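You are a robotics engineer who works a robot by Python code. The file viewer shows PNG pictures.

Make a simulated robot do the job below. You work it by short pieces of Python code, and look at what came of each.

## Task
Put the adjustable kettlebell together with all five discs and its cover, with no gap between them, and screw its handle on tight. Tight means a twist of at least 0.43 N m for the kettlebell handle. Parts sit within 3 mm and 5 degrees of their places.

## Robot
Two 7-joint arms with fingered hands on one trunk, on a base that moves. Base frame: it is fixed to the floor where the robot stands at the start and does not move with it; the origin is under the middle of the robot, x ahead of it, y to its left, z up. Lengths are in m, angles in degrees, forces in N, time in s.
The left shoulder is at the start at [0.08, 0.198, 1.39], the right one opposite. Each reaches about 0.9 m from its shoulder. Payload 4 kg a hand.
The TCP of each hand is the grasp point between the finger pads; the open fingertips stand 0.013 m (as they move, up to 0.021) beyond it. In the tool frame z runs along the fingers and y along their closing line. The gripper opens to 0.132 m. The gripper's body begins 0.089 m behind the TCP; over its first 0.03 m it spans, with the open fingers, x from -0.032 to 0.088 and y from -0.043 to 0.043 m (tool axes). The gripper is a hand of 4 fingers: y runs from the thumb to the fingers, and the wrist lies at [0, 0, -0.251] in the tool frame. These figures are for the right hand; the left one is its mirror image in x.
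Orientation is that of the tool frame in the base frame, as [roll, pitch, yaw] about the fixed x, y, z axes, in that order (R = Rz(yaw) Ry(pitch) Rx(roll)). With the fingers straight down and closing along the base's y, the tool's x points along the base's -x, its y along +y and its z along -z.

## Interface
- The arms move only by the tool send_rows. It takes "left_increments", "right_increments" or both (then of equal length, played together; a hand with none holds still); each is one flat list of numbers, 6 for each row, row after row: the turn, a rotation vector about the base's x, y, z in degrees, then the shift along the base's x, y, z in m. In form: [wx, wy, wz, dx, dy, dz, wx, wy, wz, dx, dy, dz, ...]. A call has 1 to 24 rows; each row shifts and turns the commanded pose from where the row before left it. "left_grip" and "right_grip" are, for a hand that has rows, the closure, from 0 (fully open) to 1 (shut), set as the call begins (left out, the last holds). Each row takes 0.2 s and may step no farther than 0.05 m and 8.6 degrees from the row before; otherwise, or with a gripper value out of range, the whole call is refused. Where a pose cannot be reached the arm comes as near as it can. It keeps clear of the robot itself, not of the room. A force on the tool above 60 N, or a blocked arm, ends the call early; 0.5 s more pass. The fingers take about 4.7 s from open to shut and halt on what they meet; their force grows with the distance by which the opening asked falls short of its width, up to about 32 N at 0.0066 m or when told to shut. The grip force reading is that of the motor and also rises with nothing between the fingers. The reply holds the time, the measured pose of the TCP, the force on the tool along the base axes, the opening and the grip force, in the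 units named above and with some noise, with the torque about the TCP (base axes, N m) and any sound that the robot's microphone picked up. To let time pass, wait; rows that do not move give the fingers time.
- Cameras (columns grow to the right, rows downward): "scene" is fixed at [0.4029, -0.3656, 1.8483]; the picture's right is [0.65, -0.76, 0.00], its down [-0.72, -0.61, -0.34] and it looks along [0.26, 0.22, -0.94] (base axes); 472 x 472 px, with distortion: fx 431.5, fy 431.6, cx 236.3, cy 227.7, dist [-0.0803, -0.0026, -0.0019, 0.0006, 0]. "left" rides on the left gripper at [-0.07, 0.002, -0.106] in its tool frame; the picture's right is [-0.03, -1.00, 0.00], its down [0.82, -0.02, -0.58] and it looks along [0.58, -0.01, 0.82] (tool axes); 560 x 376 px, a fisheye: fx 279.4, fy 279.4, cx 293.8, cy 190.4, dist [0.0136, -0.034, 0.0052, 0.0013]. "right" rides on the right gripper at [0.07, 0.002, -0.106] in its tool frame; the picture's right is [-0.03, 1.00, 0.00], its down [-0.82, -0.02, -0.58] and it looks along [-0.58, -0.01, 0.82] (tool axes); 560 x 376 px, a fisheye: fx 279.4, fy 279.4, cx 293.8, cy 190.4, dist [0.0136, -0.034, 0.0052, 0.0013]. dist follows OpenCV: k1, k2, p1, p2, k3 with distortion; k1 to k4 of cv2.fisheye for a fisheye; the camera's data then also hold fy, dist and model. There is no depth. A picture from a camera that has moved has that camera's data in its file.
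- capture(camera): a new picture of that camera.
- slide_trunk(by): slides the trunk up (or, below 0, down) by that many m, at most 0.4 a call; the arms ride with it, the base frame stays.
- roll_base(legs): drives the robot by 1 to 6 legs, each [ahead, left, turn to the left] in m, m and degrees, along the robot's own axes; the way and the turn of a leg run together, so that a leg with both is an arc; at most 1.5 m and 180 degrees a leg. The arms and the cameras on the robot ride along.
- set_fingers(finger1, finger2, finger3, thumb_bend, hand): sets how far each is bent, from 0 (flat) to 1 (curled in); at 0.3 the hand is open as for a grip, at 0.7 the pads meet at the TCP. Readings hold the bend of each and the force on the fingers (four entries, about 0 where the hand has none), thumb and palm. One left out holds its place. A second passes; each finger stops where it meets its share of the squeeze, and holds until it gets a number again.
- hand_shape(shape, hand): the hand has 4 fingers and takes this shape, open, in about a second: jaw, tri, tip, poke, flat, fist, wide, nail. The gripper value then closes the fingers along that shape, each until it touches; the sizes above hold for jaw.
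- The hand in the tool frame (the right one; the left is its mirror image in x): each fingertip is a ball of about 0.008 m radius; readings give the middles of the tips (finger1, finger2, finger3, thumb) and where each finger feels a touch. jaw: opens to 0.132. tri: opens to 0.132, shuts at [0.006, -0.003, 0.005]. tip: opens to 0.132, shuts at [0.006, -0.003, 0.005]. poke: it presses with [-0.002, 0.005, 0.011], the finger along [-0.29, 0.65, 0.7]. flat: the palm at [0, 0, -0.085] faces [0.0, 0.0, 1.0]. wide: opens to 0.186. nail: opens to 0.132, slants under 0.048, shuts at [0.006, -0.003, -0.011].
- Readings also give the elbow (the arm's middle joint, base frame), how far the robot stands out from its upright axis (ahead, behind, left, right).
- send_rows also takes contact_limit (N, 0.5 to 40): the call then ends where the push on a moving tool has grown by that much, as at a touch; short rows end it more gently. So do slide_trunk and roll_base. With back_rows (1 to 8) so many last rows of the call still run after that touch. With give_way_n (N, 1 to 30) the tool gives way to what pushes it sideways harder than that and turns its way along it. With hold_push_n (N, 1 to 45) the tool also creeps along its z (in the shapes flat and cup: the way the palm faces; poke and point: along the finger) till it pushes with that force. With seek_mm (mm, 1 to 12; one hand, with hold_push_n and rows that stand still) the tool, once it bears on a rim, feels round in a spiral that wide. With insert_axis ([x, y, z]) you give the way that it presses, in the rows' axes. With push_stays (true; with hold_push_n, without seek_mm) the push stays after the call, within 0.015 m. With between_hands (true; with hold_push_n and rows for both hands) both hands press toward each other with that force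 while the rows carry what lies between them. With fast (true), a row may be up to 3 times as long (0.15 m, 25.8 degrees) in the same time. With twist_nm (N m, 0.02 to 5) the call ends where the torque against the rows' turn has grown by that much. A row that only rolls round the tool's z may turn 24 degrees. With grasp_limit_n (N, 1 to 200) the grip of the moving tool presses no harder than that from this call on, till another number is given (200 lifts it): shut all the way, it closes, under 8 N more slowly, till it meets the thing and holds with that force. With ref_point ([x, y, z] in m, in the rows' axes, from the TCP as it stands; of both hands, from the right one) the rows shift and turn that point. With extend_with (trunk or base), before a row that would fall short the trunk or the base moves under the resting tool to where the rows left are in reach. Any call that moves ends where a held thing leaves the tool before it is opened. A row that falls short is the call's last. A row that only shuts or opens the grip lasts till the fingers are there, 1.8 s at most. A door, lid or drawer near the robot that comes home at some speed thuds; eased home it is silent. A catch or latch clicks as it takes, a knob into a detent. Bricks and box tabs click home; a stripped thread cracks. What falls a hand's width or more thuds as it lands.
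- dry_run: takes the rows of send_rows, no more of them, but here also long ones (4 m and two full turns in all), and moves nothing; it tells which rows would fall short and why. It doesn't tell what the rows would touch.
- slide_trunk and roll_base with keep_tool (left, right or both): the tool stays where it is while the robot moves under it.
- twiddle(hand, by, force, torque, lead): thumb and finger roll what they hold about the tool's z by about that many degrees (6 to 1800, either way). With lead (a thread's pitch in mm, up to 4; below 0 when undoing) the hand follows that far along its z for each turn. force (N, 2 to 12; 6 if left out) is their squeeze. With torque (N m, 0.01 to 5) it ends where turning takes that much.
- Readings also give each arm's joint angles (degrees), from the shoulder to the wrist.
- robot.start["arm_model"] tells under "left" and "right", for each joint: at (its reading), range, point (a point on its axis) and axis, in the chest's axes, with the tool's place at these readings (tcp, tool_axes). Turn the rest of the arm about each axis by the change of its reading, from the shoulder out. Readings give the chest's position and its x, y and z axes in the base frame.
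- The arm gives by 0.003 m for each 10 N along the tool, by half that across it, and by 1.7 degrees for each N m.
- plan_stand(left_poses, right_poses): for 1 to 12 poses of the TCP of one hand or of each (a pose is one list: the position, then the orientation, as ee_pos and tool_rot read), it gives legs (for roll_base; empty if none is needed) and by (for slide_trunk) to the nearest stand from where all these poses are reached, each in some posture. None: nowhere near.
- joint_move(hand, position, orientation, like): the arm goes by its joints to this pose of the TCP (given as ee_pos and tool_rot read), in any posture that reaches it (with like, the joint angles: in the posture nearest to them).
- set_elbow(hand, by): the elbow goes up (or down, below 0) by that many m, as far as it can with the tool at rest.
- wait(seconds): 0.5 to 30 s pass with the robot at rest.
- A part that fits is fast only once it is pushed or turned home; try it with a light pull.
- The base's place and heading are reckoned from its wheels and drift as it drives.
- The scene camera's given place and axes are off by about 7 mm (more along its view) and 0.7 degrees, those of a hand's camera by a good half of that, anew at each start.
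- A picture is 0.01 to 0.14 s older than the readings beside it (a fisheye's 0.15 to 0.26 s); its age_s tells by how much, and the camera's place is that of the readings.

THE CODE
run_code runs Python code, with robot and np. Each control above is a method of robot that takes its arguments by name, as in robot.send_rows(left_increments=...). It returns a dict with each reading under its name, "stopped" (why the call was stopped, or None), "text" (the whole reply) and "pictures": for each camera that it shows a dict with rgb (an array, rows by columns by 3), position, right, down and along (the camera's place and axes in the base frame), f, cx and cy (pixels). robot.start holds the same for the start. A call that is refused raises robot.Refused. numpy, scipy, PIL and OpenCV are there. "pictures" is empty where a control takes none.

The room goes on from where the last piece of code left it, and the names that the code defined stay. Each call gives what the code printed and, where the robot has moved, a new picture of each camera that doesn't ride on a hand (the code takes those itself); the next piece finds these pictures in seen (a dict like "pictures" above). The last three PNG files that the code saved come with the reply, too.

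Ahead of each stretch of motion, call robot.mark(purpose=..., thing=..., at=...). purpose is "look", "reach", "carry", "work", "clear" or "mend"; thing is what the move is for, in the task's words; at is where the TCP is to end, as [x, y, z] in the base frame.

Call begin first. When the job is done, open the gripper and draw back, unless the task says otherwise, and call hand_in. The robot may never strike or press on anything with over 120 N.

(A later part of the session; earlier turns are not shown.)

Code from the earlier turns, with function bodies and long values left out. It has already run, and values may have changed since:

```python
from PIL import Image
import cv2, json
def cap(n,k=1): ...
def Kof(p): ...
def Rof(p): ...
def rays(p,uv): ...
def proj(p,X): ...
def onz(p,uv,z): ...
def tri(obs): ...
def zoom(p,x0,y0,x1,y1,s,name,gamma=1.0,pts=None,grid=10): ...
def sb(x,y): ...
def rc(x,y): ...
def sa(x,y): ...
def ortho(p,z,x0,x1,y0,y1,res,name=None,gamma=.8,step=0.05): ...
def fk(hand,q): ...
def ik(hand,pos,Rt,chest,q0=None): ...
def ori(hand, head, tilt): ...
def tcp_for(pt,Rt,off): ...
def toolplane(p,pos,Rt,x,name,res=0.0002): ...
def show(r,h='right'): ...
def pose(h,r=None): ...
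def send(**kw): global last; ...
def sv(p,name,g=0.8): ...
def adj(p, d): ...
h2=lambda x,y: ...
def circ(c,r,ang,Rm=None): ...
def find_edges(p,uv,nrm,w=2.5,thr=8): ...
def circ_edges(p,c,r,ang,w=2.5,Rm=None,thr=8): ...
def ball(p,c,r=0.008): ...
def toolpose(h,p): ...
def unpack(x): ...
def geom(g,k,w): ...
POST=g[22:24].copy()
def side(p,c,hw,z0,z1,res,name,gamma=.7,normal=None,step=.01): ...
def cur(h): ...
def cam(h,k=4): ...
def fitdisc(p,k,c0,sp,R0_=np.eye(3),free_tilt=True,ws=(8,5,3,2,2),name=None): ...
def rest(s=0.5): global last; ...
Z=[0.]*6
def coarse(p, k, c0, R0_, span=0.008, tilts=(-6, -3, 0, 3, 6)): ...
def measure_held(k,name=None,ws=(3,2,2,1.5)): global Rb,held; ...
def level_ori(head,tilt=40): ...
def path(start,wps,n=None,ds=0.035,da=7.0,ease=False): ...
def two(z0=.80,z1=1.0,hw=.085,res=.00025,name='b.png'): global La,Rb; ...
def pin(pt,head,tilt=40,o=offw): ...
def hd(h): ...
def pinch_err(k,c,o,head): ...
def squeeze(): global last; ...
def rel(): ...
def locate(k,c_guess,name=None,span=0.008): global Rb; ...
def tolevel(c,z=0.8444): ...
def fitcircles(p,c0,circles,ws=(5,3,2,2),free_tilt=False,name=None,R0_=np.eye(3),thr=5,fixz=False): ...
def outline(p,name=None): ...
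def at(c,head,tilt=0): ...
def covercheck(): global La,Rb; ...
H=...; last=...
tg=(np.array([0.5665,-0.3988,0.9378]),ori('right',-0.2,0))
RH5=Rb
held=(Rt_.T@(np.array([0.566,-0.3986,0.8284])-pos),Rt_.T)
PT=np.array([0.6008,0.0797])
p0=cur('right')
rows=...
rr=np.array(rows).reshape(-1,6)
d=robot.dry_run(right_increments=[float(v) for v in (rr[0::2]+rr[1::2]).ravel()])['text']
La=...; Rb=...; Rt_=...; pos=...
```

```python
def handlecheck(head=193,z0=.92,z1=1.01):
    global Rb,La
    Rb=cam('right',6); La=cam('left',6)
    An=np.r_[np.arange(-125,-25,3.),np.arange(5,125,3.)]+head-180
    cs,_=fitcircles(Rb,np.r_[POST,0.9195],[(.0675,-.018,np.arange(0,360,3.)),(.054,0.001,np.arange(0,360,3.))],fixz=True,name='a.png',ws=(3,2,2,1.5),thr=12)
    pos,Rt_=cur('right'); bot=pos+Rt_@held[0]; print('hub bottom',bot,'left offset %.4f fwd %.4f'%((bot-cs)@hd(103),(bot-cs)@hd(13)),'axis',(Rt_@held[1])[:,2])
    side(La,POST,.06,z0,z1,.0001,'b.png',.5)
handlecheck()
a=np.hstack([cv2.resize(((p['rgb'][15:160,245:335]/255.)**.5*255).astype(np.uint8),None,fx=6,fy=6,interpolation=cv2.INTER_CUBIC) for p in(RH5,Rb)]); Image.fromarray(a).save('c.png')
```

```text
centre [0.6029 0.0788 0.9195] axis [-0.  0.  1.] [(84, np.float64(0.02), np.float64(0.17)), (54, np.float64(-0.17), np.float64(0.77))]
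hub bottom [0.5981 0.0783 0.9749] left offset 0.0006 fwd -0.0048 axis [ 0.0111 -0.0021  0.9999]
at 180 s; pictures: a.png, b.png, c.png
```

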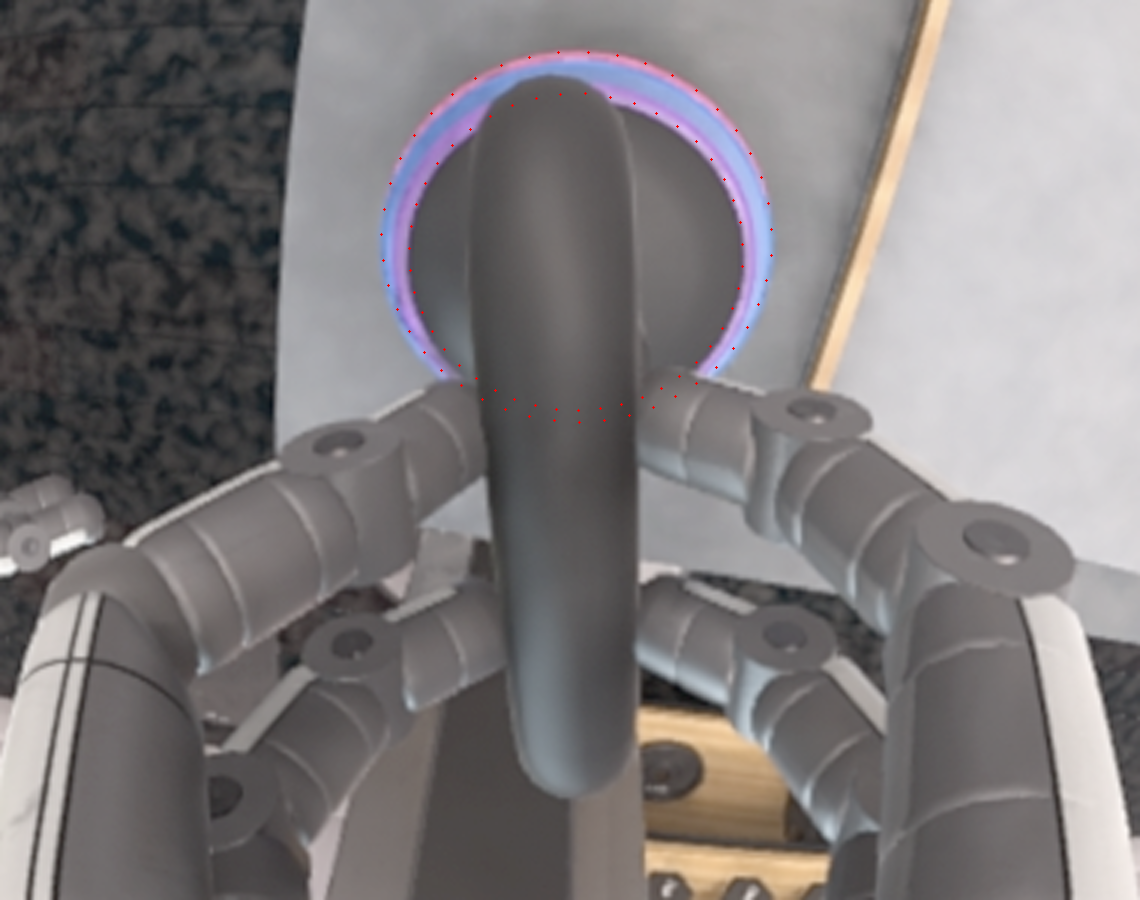

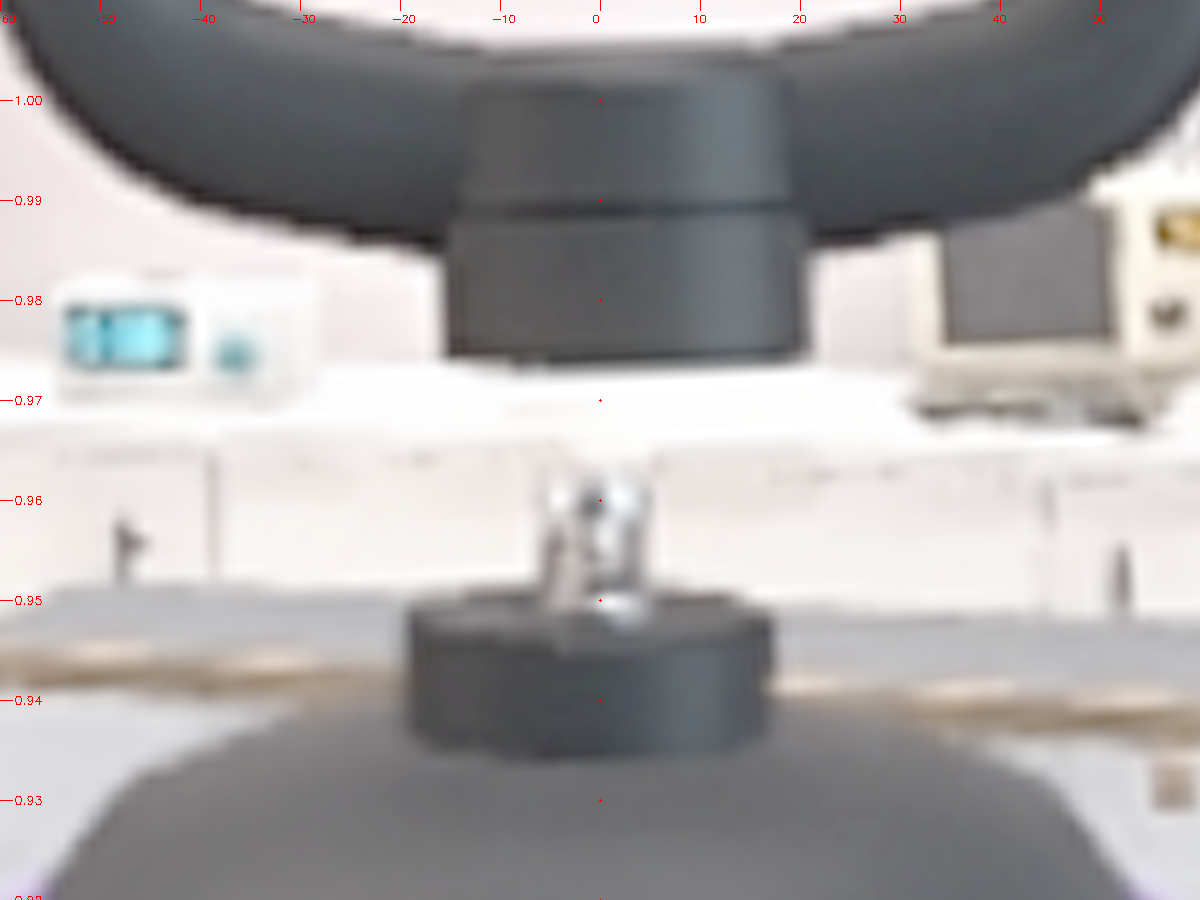

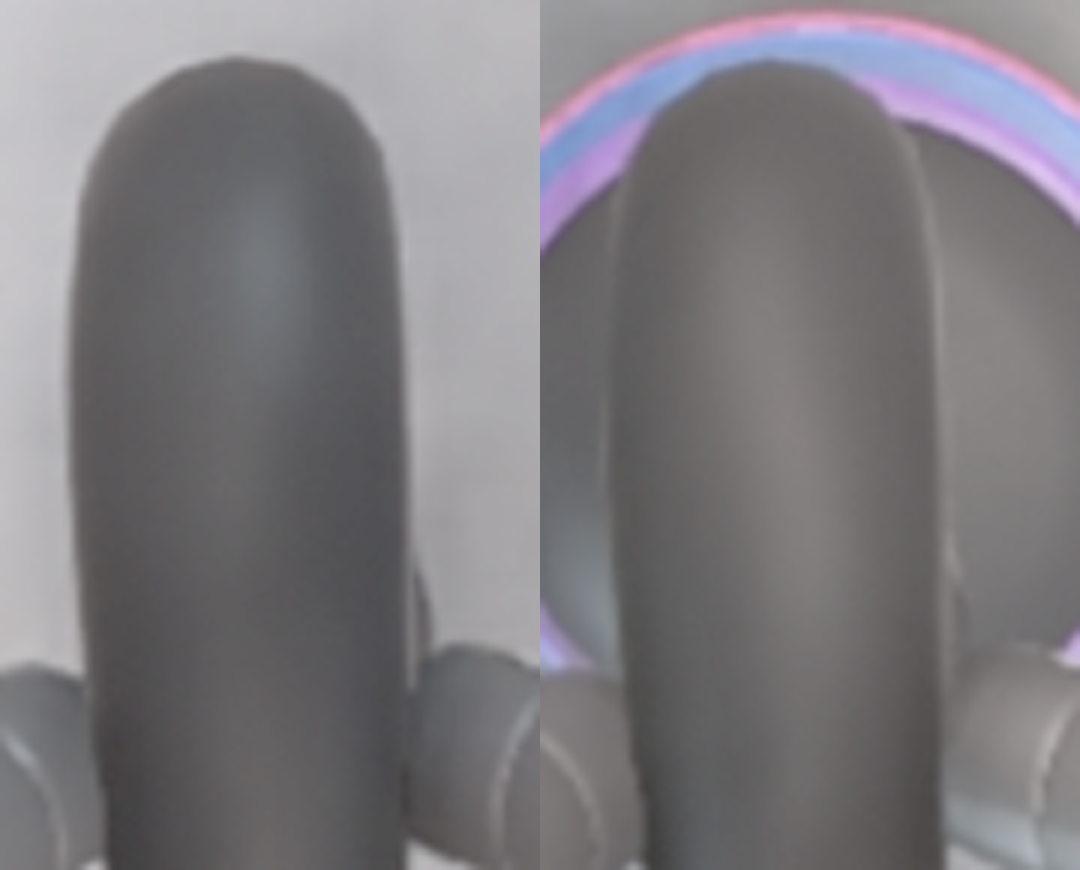

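```python
d=0.0028*hd(13)-0.0004*hd(103)
send(right_increments=[0,0,0,d[0]*.6,d[1]*.6,-0.004]+[0,0,0,d[0]*.4,d[1]*.4,-0.0035]+Z*3,contact_limit=5)
handlecheck()
```

```text
right stop: None | pos [0.6027, 0.0792, 1.0743] rot [-179.8, 0.1, 12.9] F [-0.5, 0.3, -9.4] T [-0.03, 0.02, -0.02] gap 0.0201 grip 32.1 ff [29.4, 27.7, 27.2, 0.0, 29.8, 0.1] q [-29.7, -0.4, 94.6, 19.5, 118.1, 150.3, -135.0]
   ['time: 180.9', "right joints allow a turn about the tool's z of: [320.0, -40.0]"]
centre [0.604  0.08   0.9195] axis [-0.  0.  1.] [(83, np.float64(0.08), np.float64(0.22)), (50, np.float64(-0.06), np.float64(0.86))]
hub bottom [0.6012 0.0791 0.9672] left offset -0.0003 fwd -0.0030 axis [ 0.0126 -0.0025  0.9999]
at 181 s; pictures: scene, a.png, b.png
```

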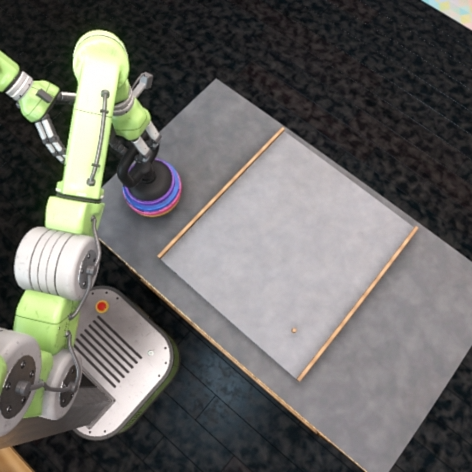

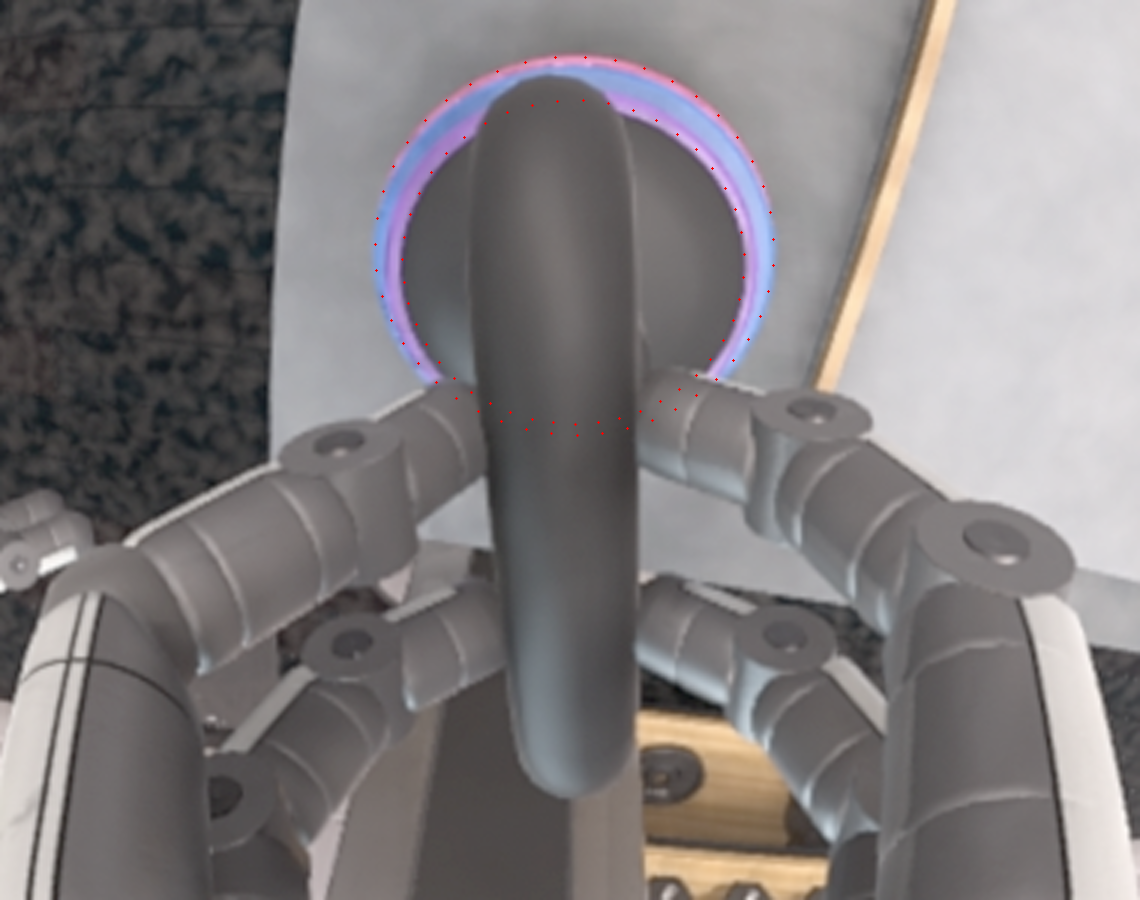

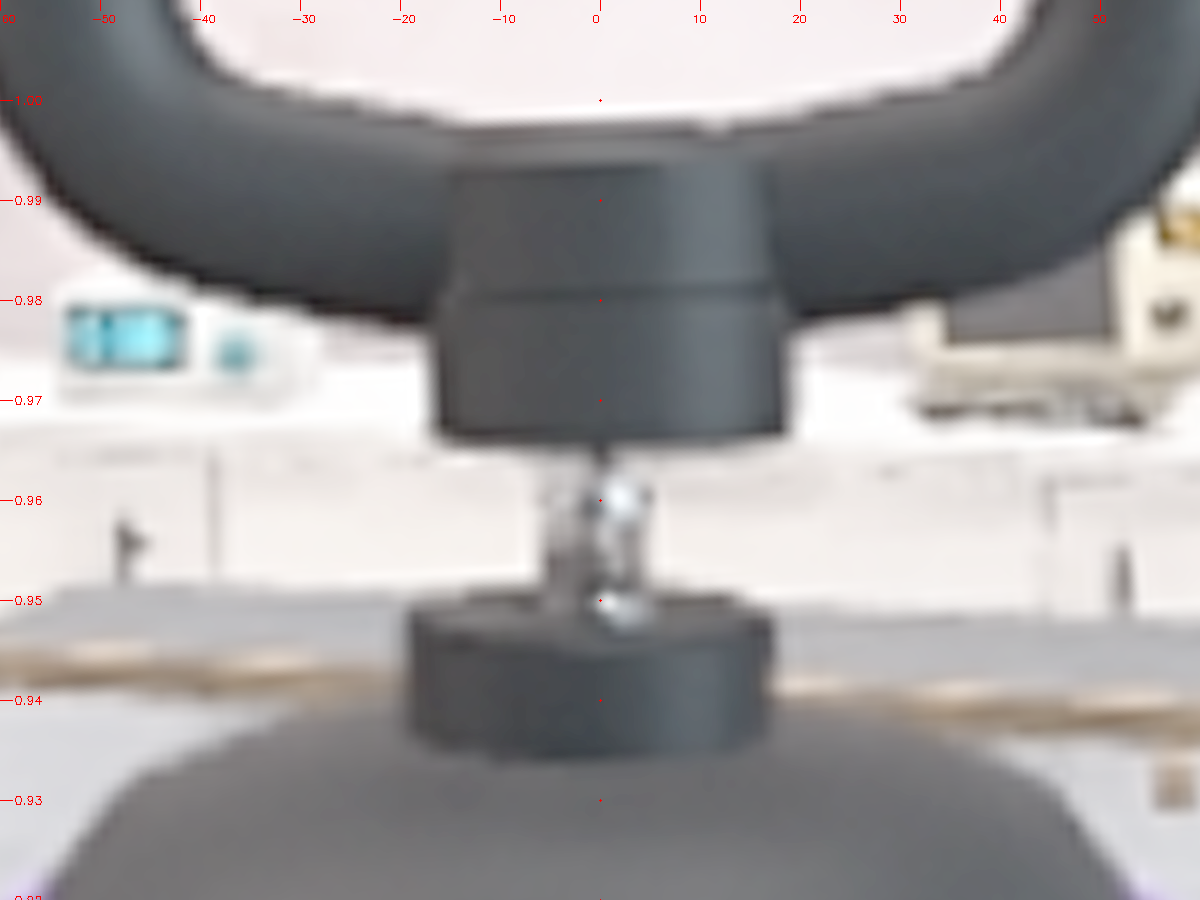

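```python
send(right_increments=[-0.1,-0.5,0,0.0006,0.0004,-0.001]+[0,0,0,0,0,-0.001]*2+[0,0,0,0,0,-0.0015]*9,contact_limit=8)
rest(); print(last['right_mean force'],last['right_ft_torque']); handlecheck()
```

```text
right stop: stopped in row 12 (right hand): the force on the tool changed by as much as was asked; the commanded pose now lies on the row's line, as far along as the tool got | pos [0.603, 0.0805, 1.0626] rot [-179.9, -0.4, 12.9] F [-1.3, 2.0, -8.6] T [0.0, 0.01, 0.04] gap 0.0202 grip 32.0 ff [31.2, 27.2, 28.2, 0.0, 32.1, 0.0] q [-29.9, -1.8, 92.6, 22.4, 119.6, 148.2, -133.2]
   ['time: 184.0', "right joints allow a turn about the tool's z of: [320.0, -40.0]", "stopped in row 12 (right hand): the force on the tool changed by as much as was asked; the commanded pose now lies on the row's line, as far along as the tool got"]
[-2.49, 2.13, -7.51] [0.04, 0.0, 0.0]
centre [0.6022 0.0789 0.9195] axis [-0.  0.  1.] [(69, np.float64(0.34), np.float64(0.47)), (63, np.float64(0.18), np.float64(0.49))]
hub bottom [0.6016 0.0791 0.9552] left offset 0.0003 fwd -0.0005 axis [ 0.0033 -0.0021  1.    ]
at 184 s; pictures: scene, a.png, b.png
```

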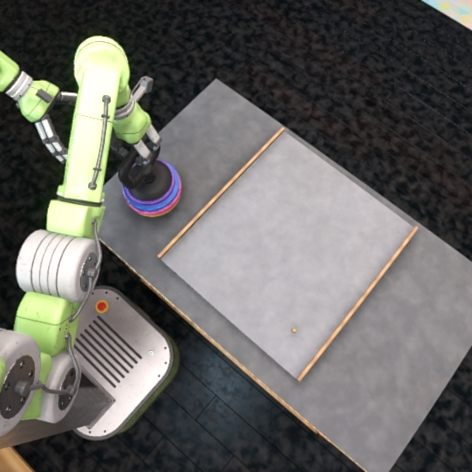

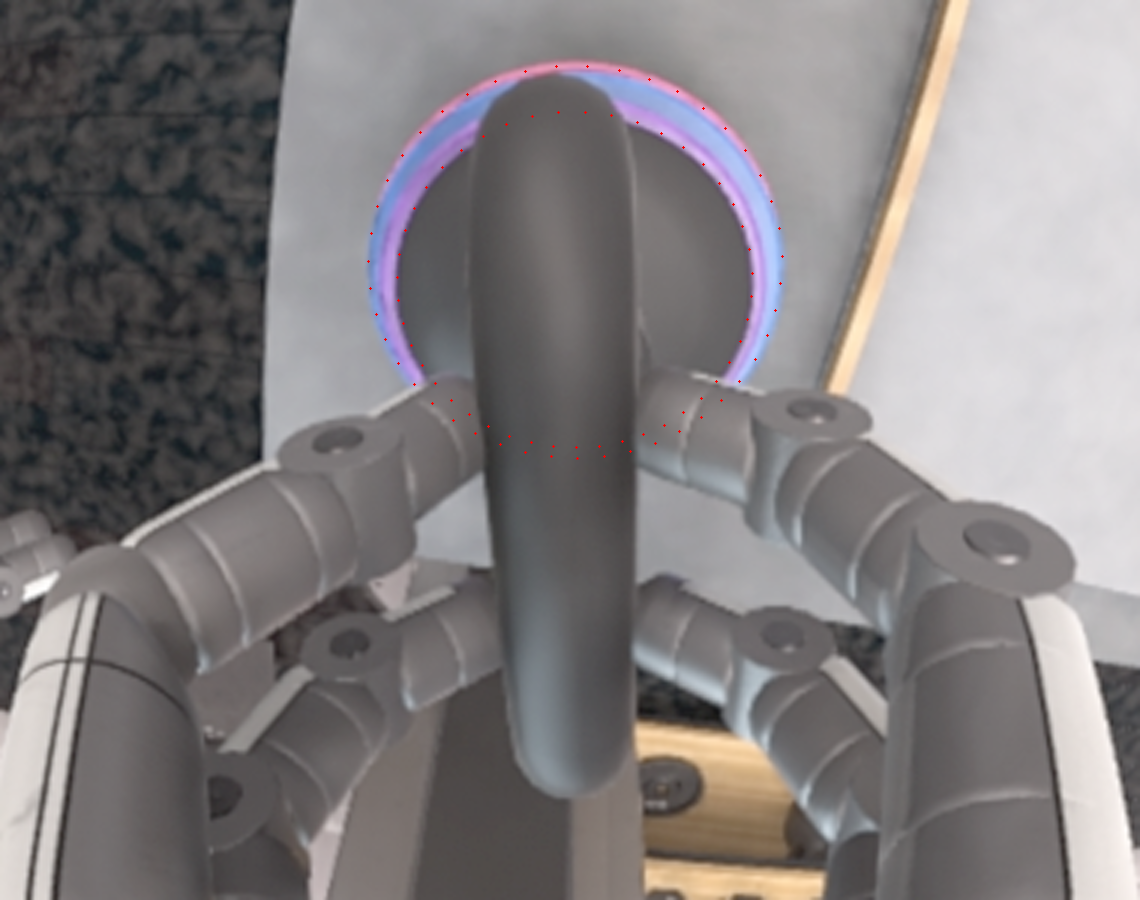

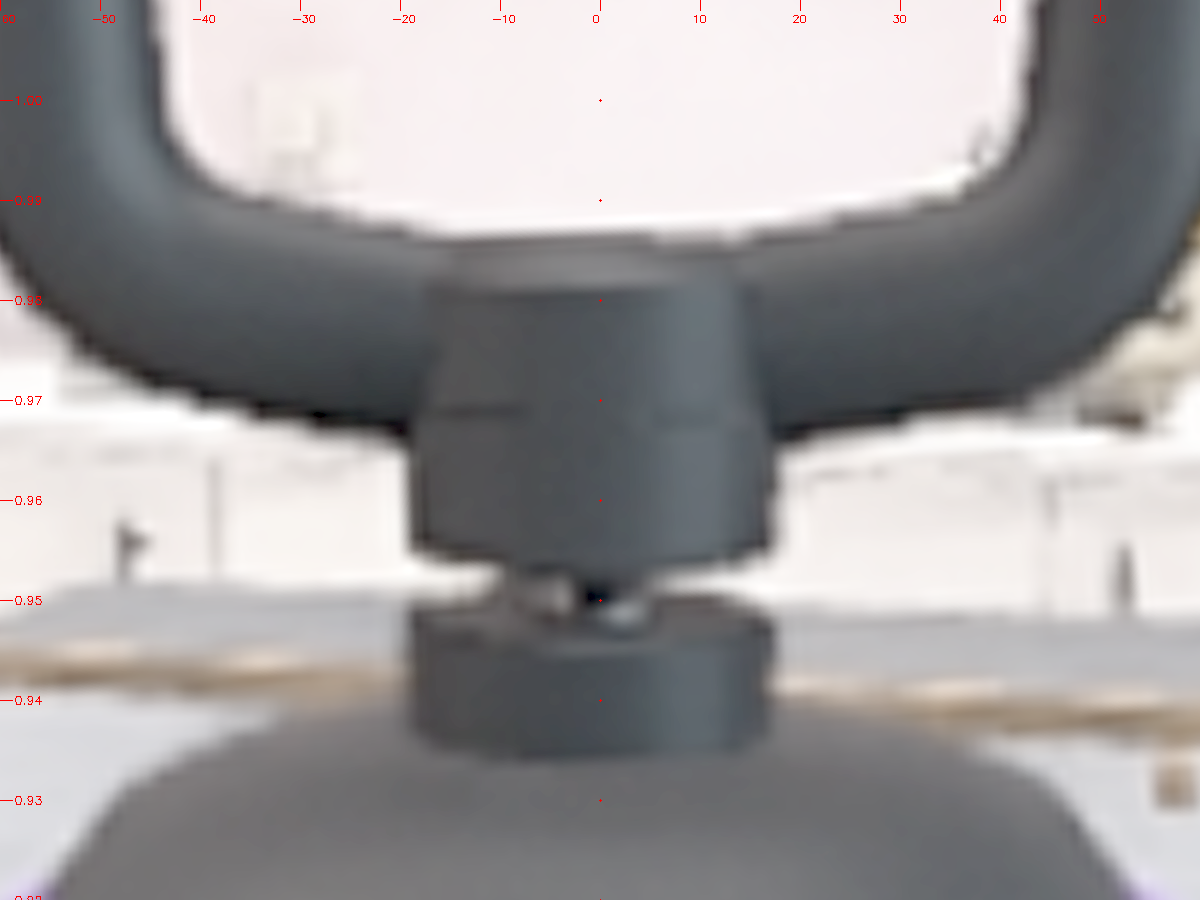

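```python
pos,Rt_=cur('right')
robot.mark(purpose='work',thing='kettlebell handle',at=[float(pos[0]),float(pos[1]),1.056])
send(right_increments=[0,0,-12,0,0,0]*15,hold_push_n=3,twist_nm=0.25)
handlecheck()
```

```text
right stop: None | pos [0.6007, 0.0803, 1.0624] rot [-180.0, -0.6, -166.9] F [-6.2, 2.5, -7.7] T [0.01, -0.02, 0.06] gap 0.0201 grip 32.1 ff [32.6, 29.5, 27.7, 0.0, 30.5, 0.0] q [-29.7, 0.9, 82.0, 34.9, 105.1, 164.9, 31.7]
   ['time: 187.9', "right joints allow a turn about the tool's z of: [140.0, -220.0]"]
centre [0.6001 0.0811 0.9195] axis [ 0. -0.  1.] [(69, np.float64(0.06), np.float64(0.26)), (65, np.float64(0.37), np.float64(0.39))]
hub bottom [0.5993 0.0805 0.954 ] left offset -0.0004 fwd -0.0009 axis [0.0054 0.0011 1.    ]
at 188 s; pictures: scene, a.png, b.png
```

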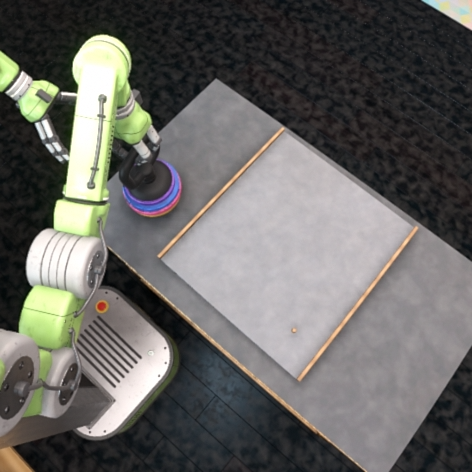

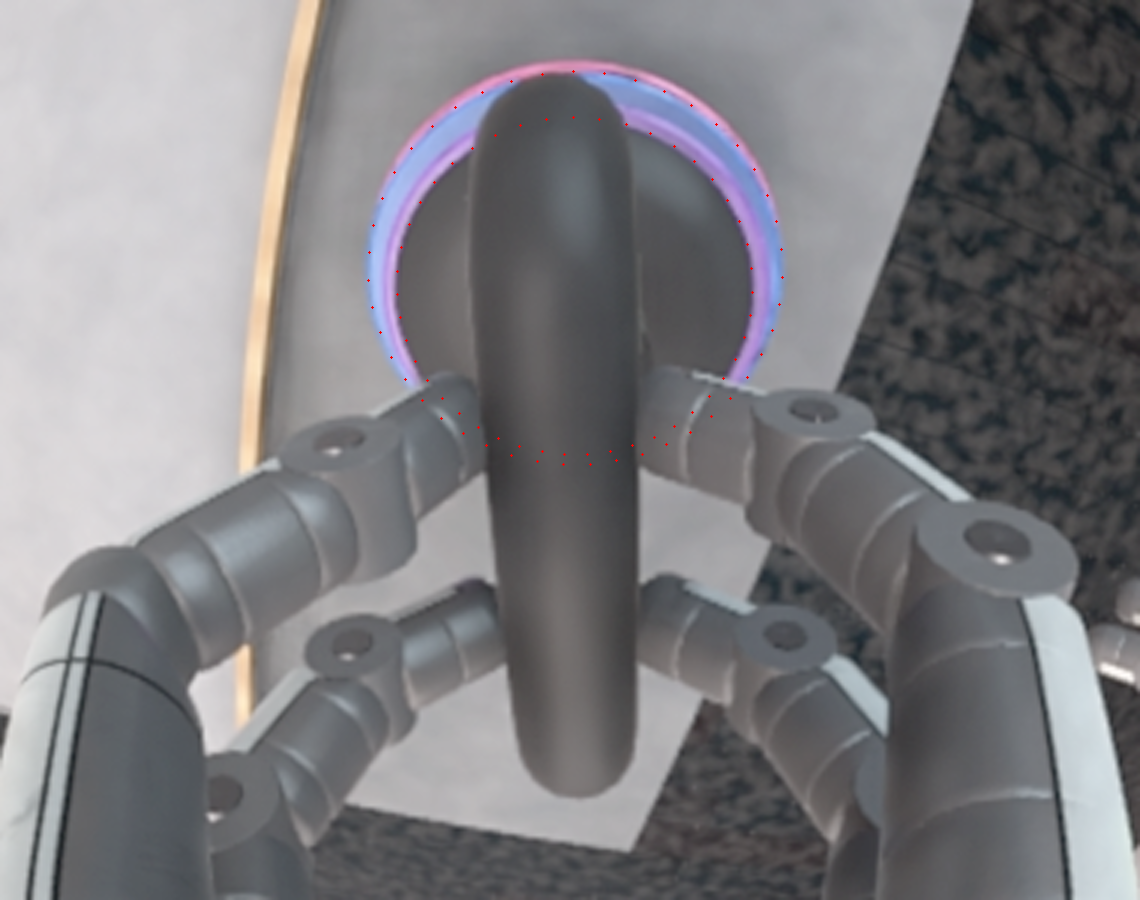

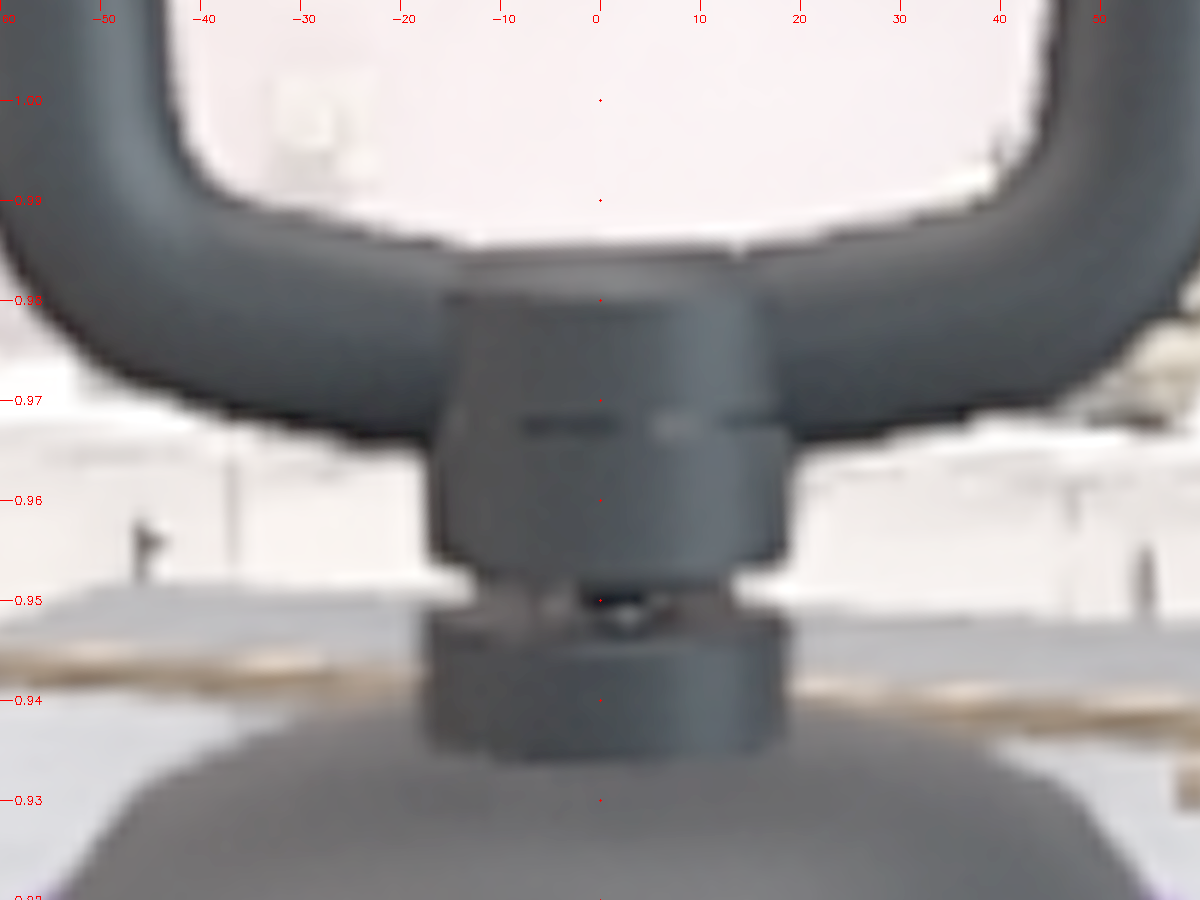

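```python
send(right_increments=[0,0,-8,-0.0008,0.0003,-0.0005]+[0,0,-15,0,0,0]*8,hold_push_n=9,twist_nm=0.25)
handlecheck()
```

```text
right stop: None | pos [0.6012, 0.0805, 1.0624] rot [-179.9, -0.5, 64.9] F [-1.7, 4.1, 0.4] T [-0.02, 0.09, 0.06] gap 0.0204 grip 32.2 ff [31.4, 28.1, 28.5, 0.1, 34.1, 0.0] q [-29.6, 0.2, 80.3, 38.5, 105.0, 165.2, 159.6]
   ['time: 190.2', "right joints allow a turn about the tool's z of: [10.0, -350.0]"]
centre [0.6007 0.0793 0.9195] axis [0. 0. 1.] [(71, np.float64(0.24), np.float64(0.41)), (52, np.float64(0.27), np.float64(0.28))]
hub bottom [0.6021 0.0801 0.9542] left offset 0.0004 fwd 0.0015 axis [ 0.0012 -0.0028  1.    ]
at 190 s; pictures: scene, a.png, b.png
```

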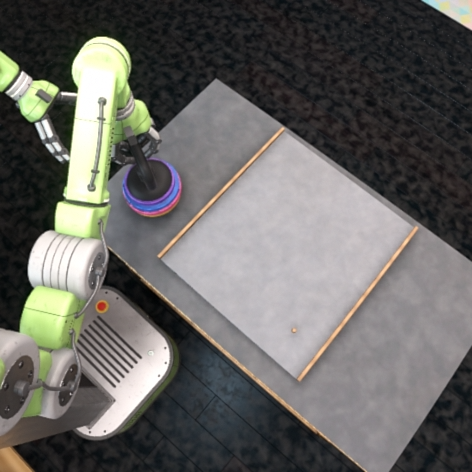

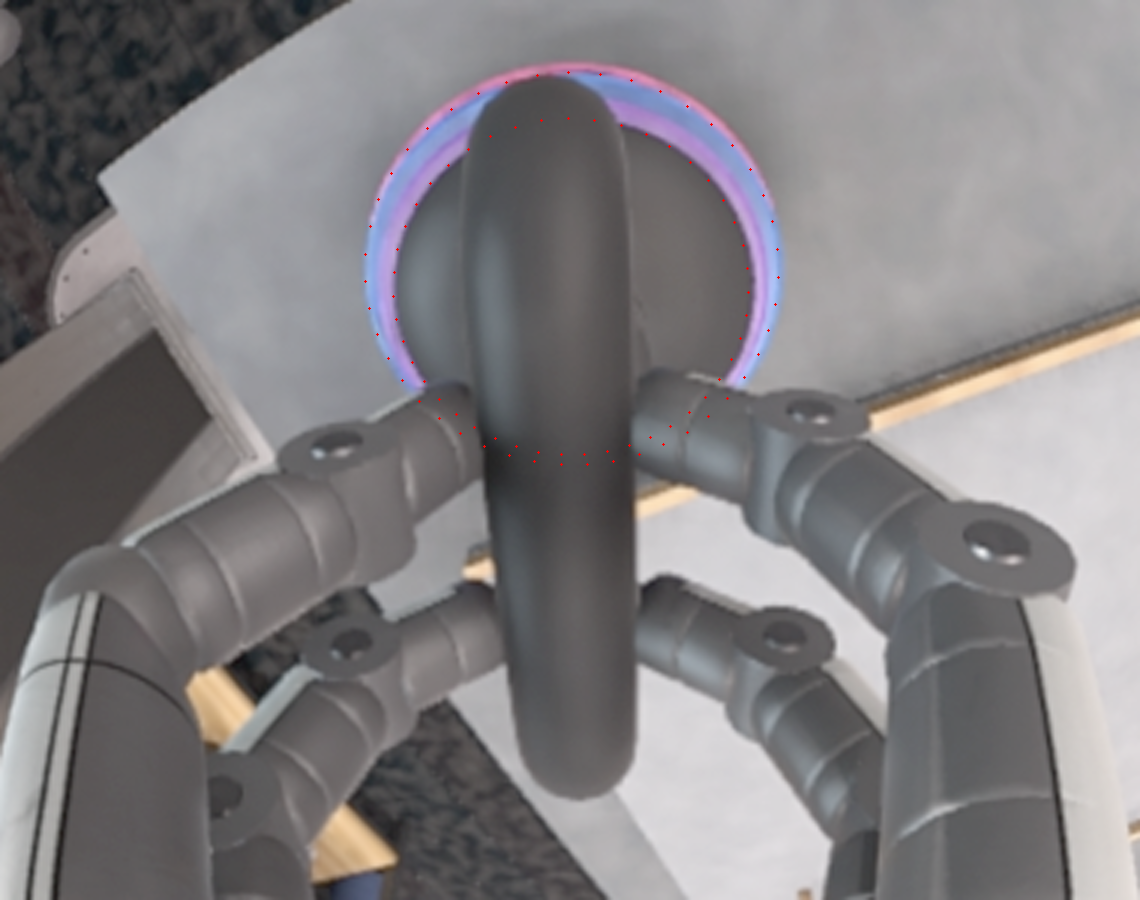

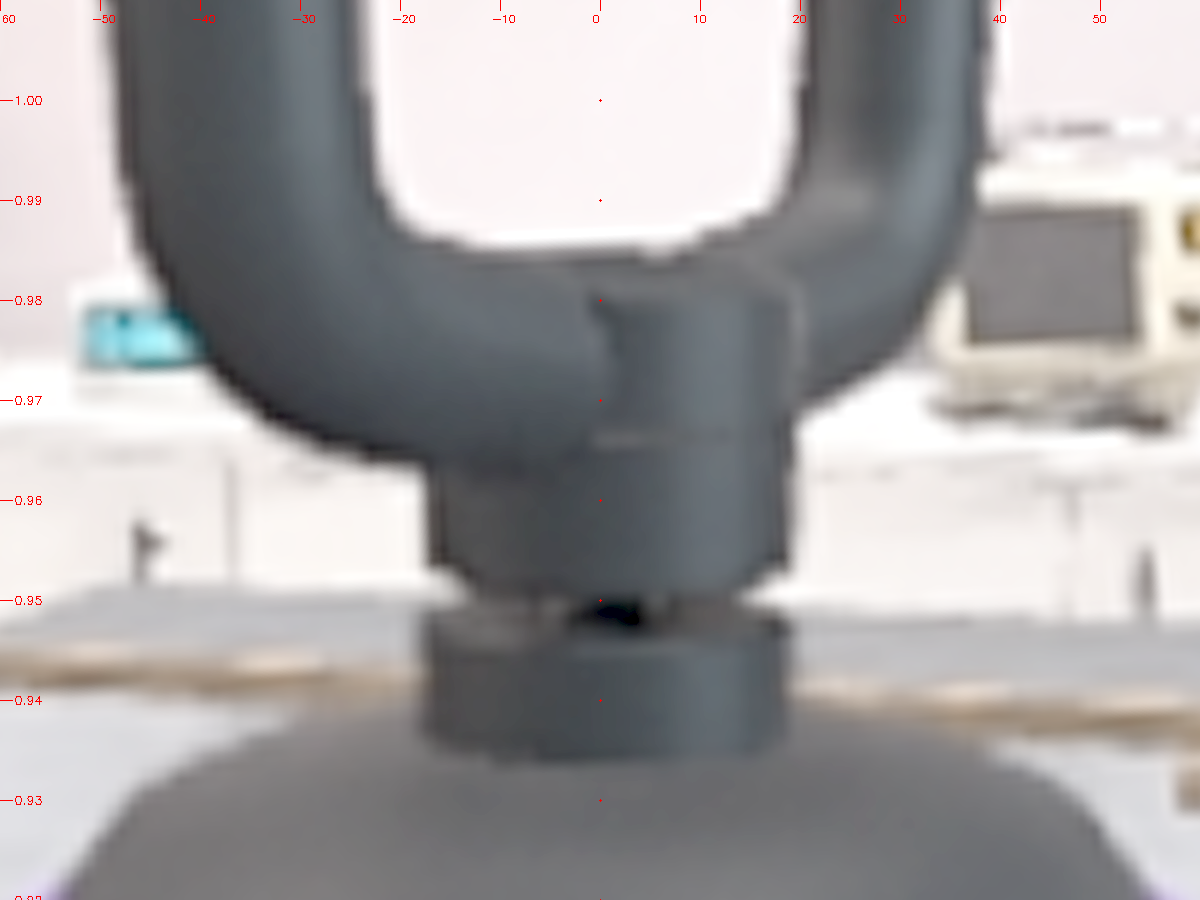

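```python
def regrip(turn=180):
    pos,Rt_=cur('right')
    rows=[0,0,0,0,0,0.015]+[0,0,0,0,0,0.013]+[0,0,turn/8,0,0,0]*8+[0,0,0,0,0,-0.008]
    d=robot.dry_run(right_increments=rows)['text']; print(d)
    if not d.startswith('every'): return False
    robot.mark(purpose='reach',thing='kettlebell handle',at=[float(v) for v in pos])
    send(right_increments=Z,right_grip=1-0.038/0.186)
    if max(last['right_finger forces'])>1.5: rest(); show(last)
    if max(last['right_finger forces'])>1.5: return False
    print('free at',cur('right')[0]-pos)
    send(right_increments=rows)
    if last['stopped']: return False
    dz=pos[2]-0.001-cur('right')[0][2]; print('dz',dz)
    send(right_increments=[0,0,0,0,0,dz/4]*4,contact_limit=5)
    return not last['stopped']
ok=regrip(); print(ok)
Rb=cam('right',4); sv(Rb,'a.png'); La=cam('left',4); side(La,POST,.085,.90,1.10,.0002,'b.png',.6);
```

```text
every row is in reach
right fingertips at the last pose, as now bent (base frame): [[0.581, 0.069, 1.073], [0.596, 0.102, 1.073], [0.625, 0.088, 1.073], [0.61, 0.057, 1.073]]
right stop: None | pos [0.6029, 0.0806, 1.0624] rot [-180.0, -0.4, 64.7] F [-0.3, -0.5, -0.4] T [0.04, 0.0, 0.02] gap 0.039 grip 0.0 ff [0.0, 0.1, 0.0, 0.0, 0.0, 0.0] q [-29.9, 0.3, 80.8, 37.6, 105.2, 164.8, 160.2]
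   ['time: 192.6', "right joints allow a turn about the tool's z of: [10.0, -350.0]"]
free at [0.0011 0.0011 0.0003]
right stop: None | pos [0.6015, 0.0794, 1.0763] rot [179.8, -0.6, -115.1] F [0.6, 0.2, 0.0] T [0.0, -0.02, 0.01] gap 0.0384 grip 0.0 ff [0.0, 0.1, 0.1, 0.0, 0.0, 0.0] q [-30.0, 0.7, 92.6, 21.4, 114.4, 154.2, -10.3]
   ['time: 195.3', "right joints allow a turn about the tool's z of: [190.0, -160.0]"]
dz -0.014571617756288902
right stop: None | pos [0.6023, 0.079, 1.0631] rot [179.7, -0.6, -115.2] F [0.2, -0.5, 0.1] T [0.03, -0.02, 0.01] gap 0.0384 grip 0.0 ff [0.0, 0.0, 0.0, 0.1, 0.1, 0.0] q [-29.8, -0.2, 90.1, 24.2, 115.8, 152.5, -8.8]
   ['time: 196.5', "right joints allow a turn about the tool's z of: [190.0, -170.0]"]
True
at 196 s; pictures: scene, a.png, b.png
```

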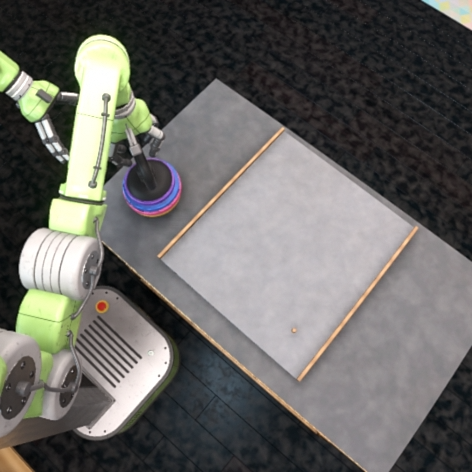

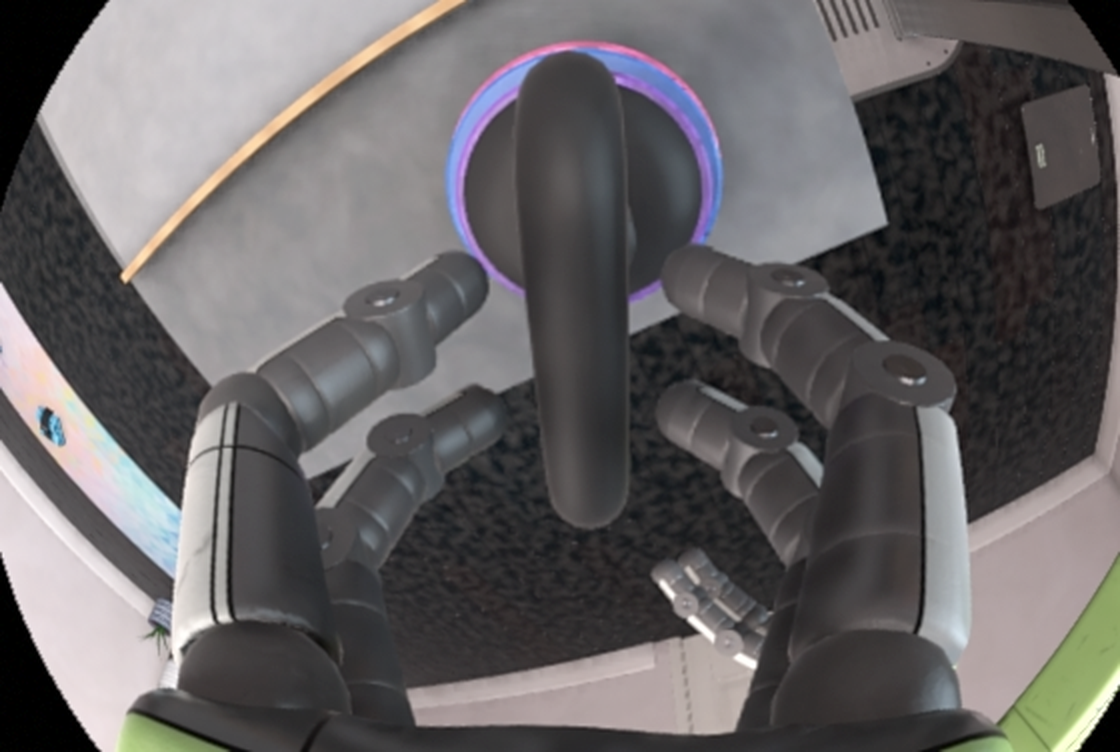

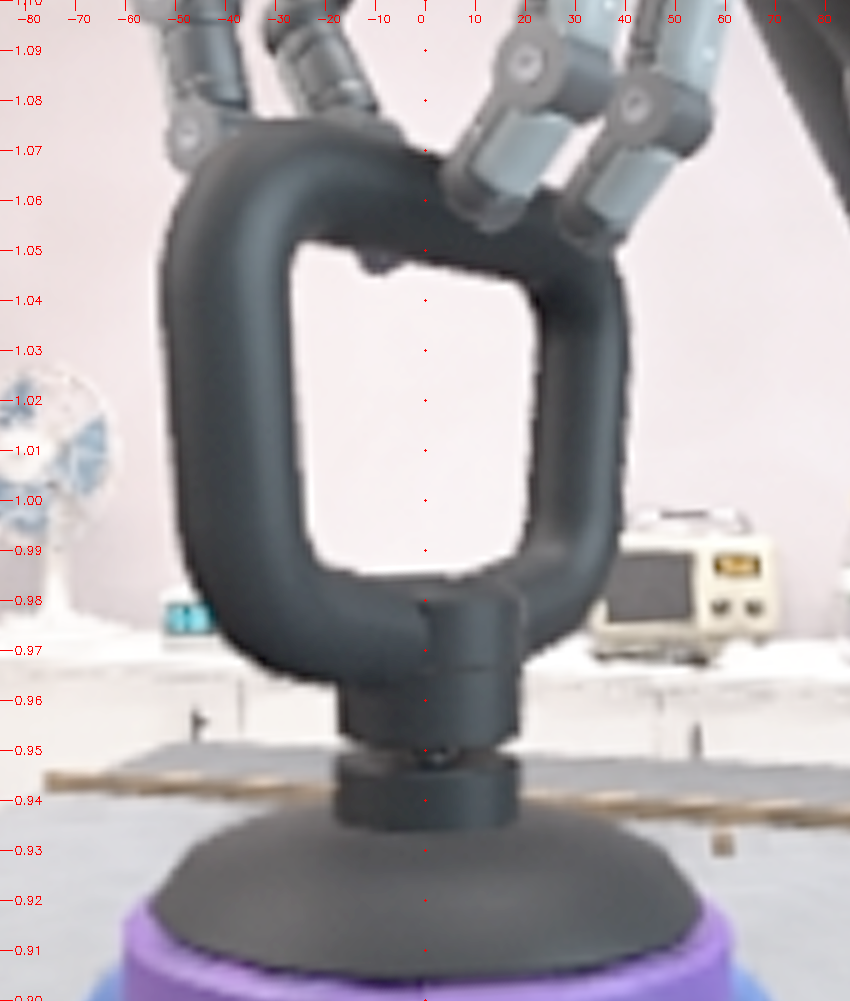

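```python
def stroke(step=12,n=15,dz=0.0):
    pos,Rt_=cur('right')
    robot.mark(purpose='work',thing='kettlebell handle',at=[float(pos[0]),float(pos[1]),float(pos[2]-0.001+dz)])
    send(right_increments=[0,0,0,0,0,dz]+Z*2,right_grip=1.0)
    if min([last['right_finger forces'][i] for i in(0,1,2,4)])<20: rest(0.8); show(last)
    send(right_increments=[0,0,-step,0,0,0]*n,hold_push_n=3,twist_nm=0.25)
    handlecheck()
stroke(dz=-0.001)
```

```text
right stop: None | pos [0.602, 0.0784, 1.0611] rot [179.8, -0.5, -115.1] F [-2.6, -0.8, -1.3] T [-0.01, 0.04, 0.06] gap 0.0201 grip 31.7 ff [29.0, 28.0, 26.8, 0.1, 29.1, 0.1] q [-29.8, -0.6, 90.0, 24.5, 116.0, 152.4, -8.8]
   ['time: 198.9', "right joints allow a turn about the tool's z of: [190.0, -160.0]"]
right stop: None | pos [0.6017, 0.0831, 1.0584] rot [-179.8, -0.5, 65.3] F [-2.9, 6.3, 2.4] T [0.05, -0.04, 0.04] gap 0.0201 grip 32.2 ff [28.9, 28.2, 29.3, 0.0, 32.9, 0.0] q [-29.7, 0.3, 80.3, 38.2, 105.1, 165.3, 159.3]
   ['time: 202.3', "right joints allow a turn about the tool's z of: [10.0, -350.0]"]
centre [0.6019 0.0815 0.9195] axis [-0. -0.  1.] [(70, np.float64(0.3), np.float64(0.37)), (51, np.float64(-0.28), np.float64(0.75))]
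hub bottom [0.6013 0.0824 0.9527] left offset 0.0010 fwd -0.0004 axis [ 0.0037 -0.0017  1.    ]
at 202 s; pictures: scene, a.png, b.png
```

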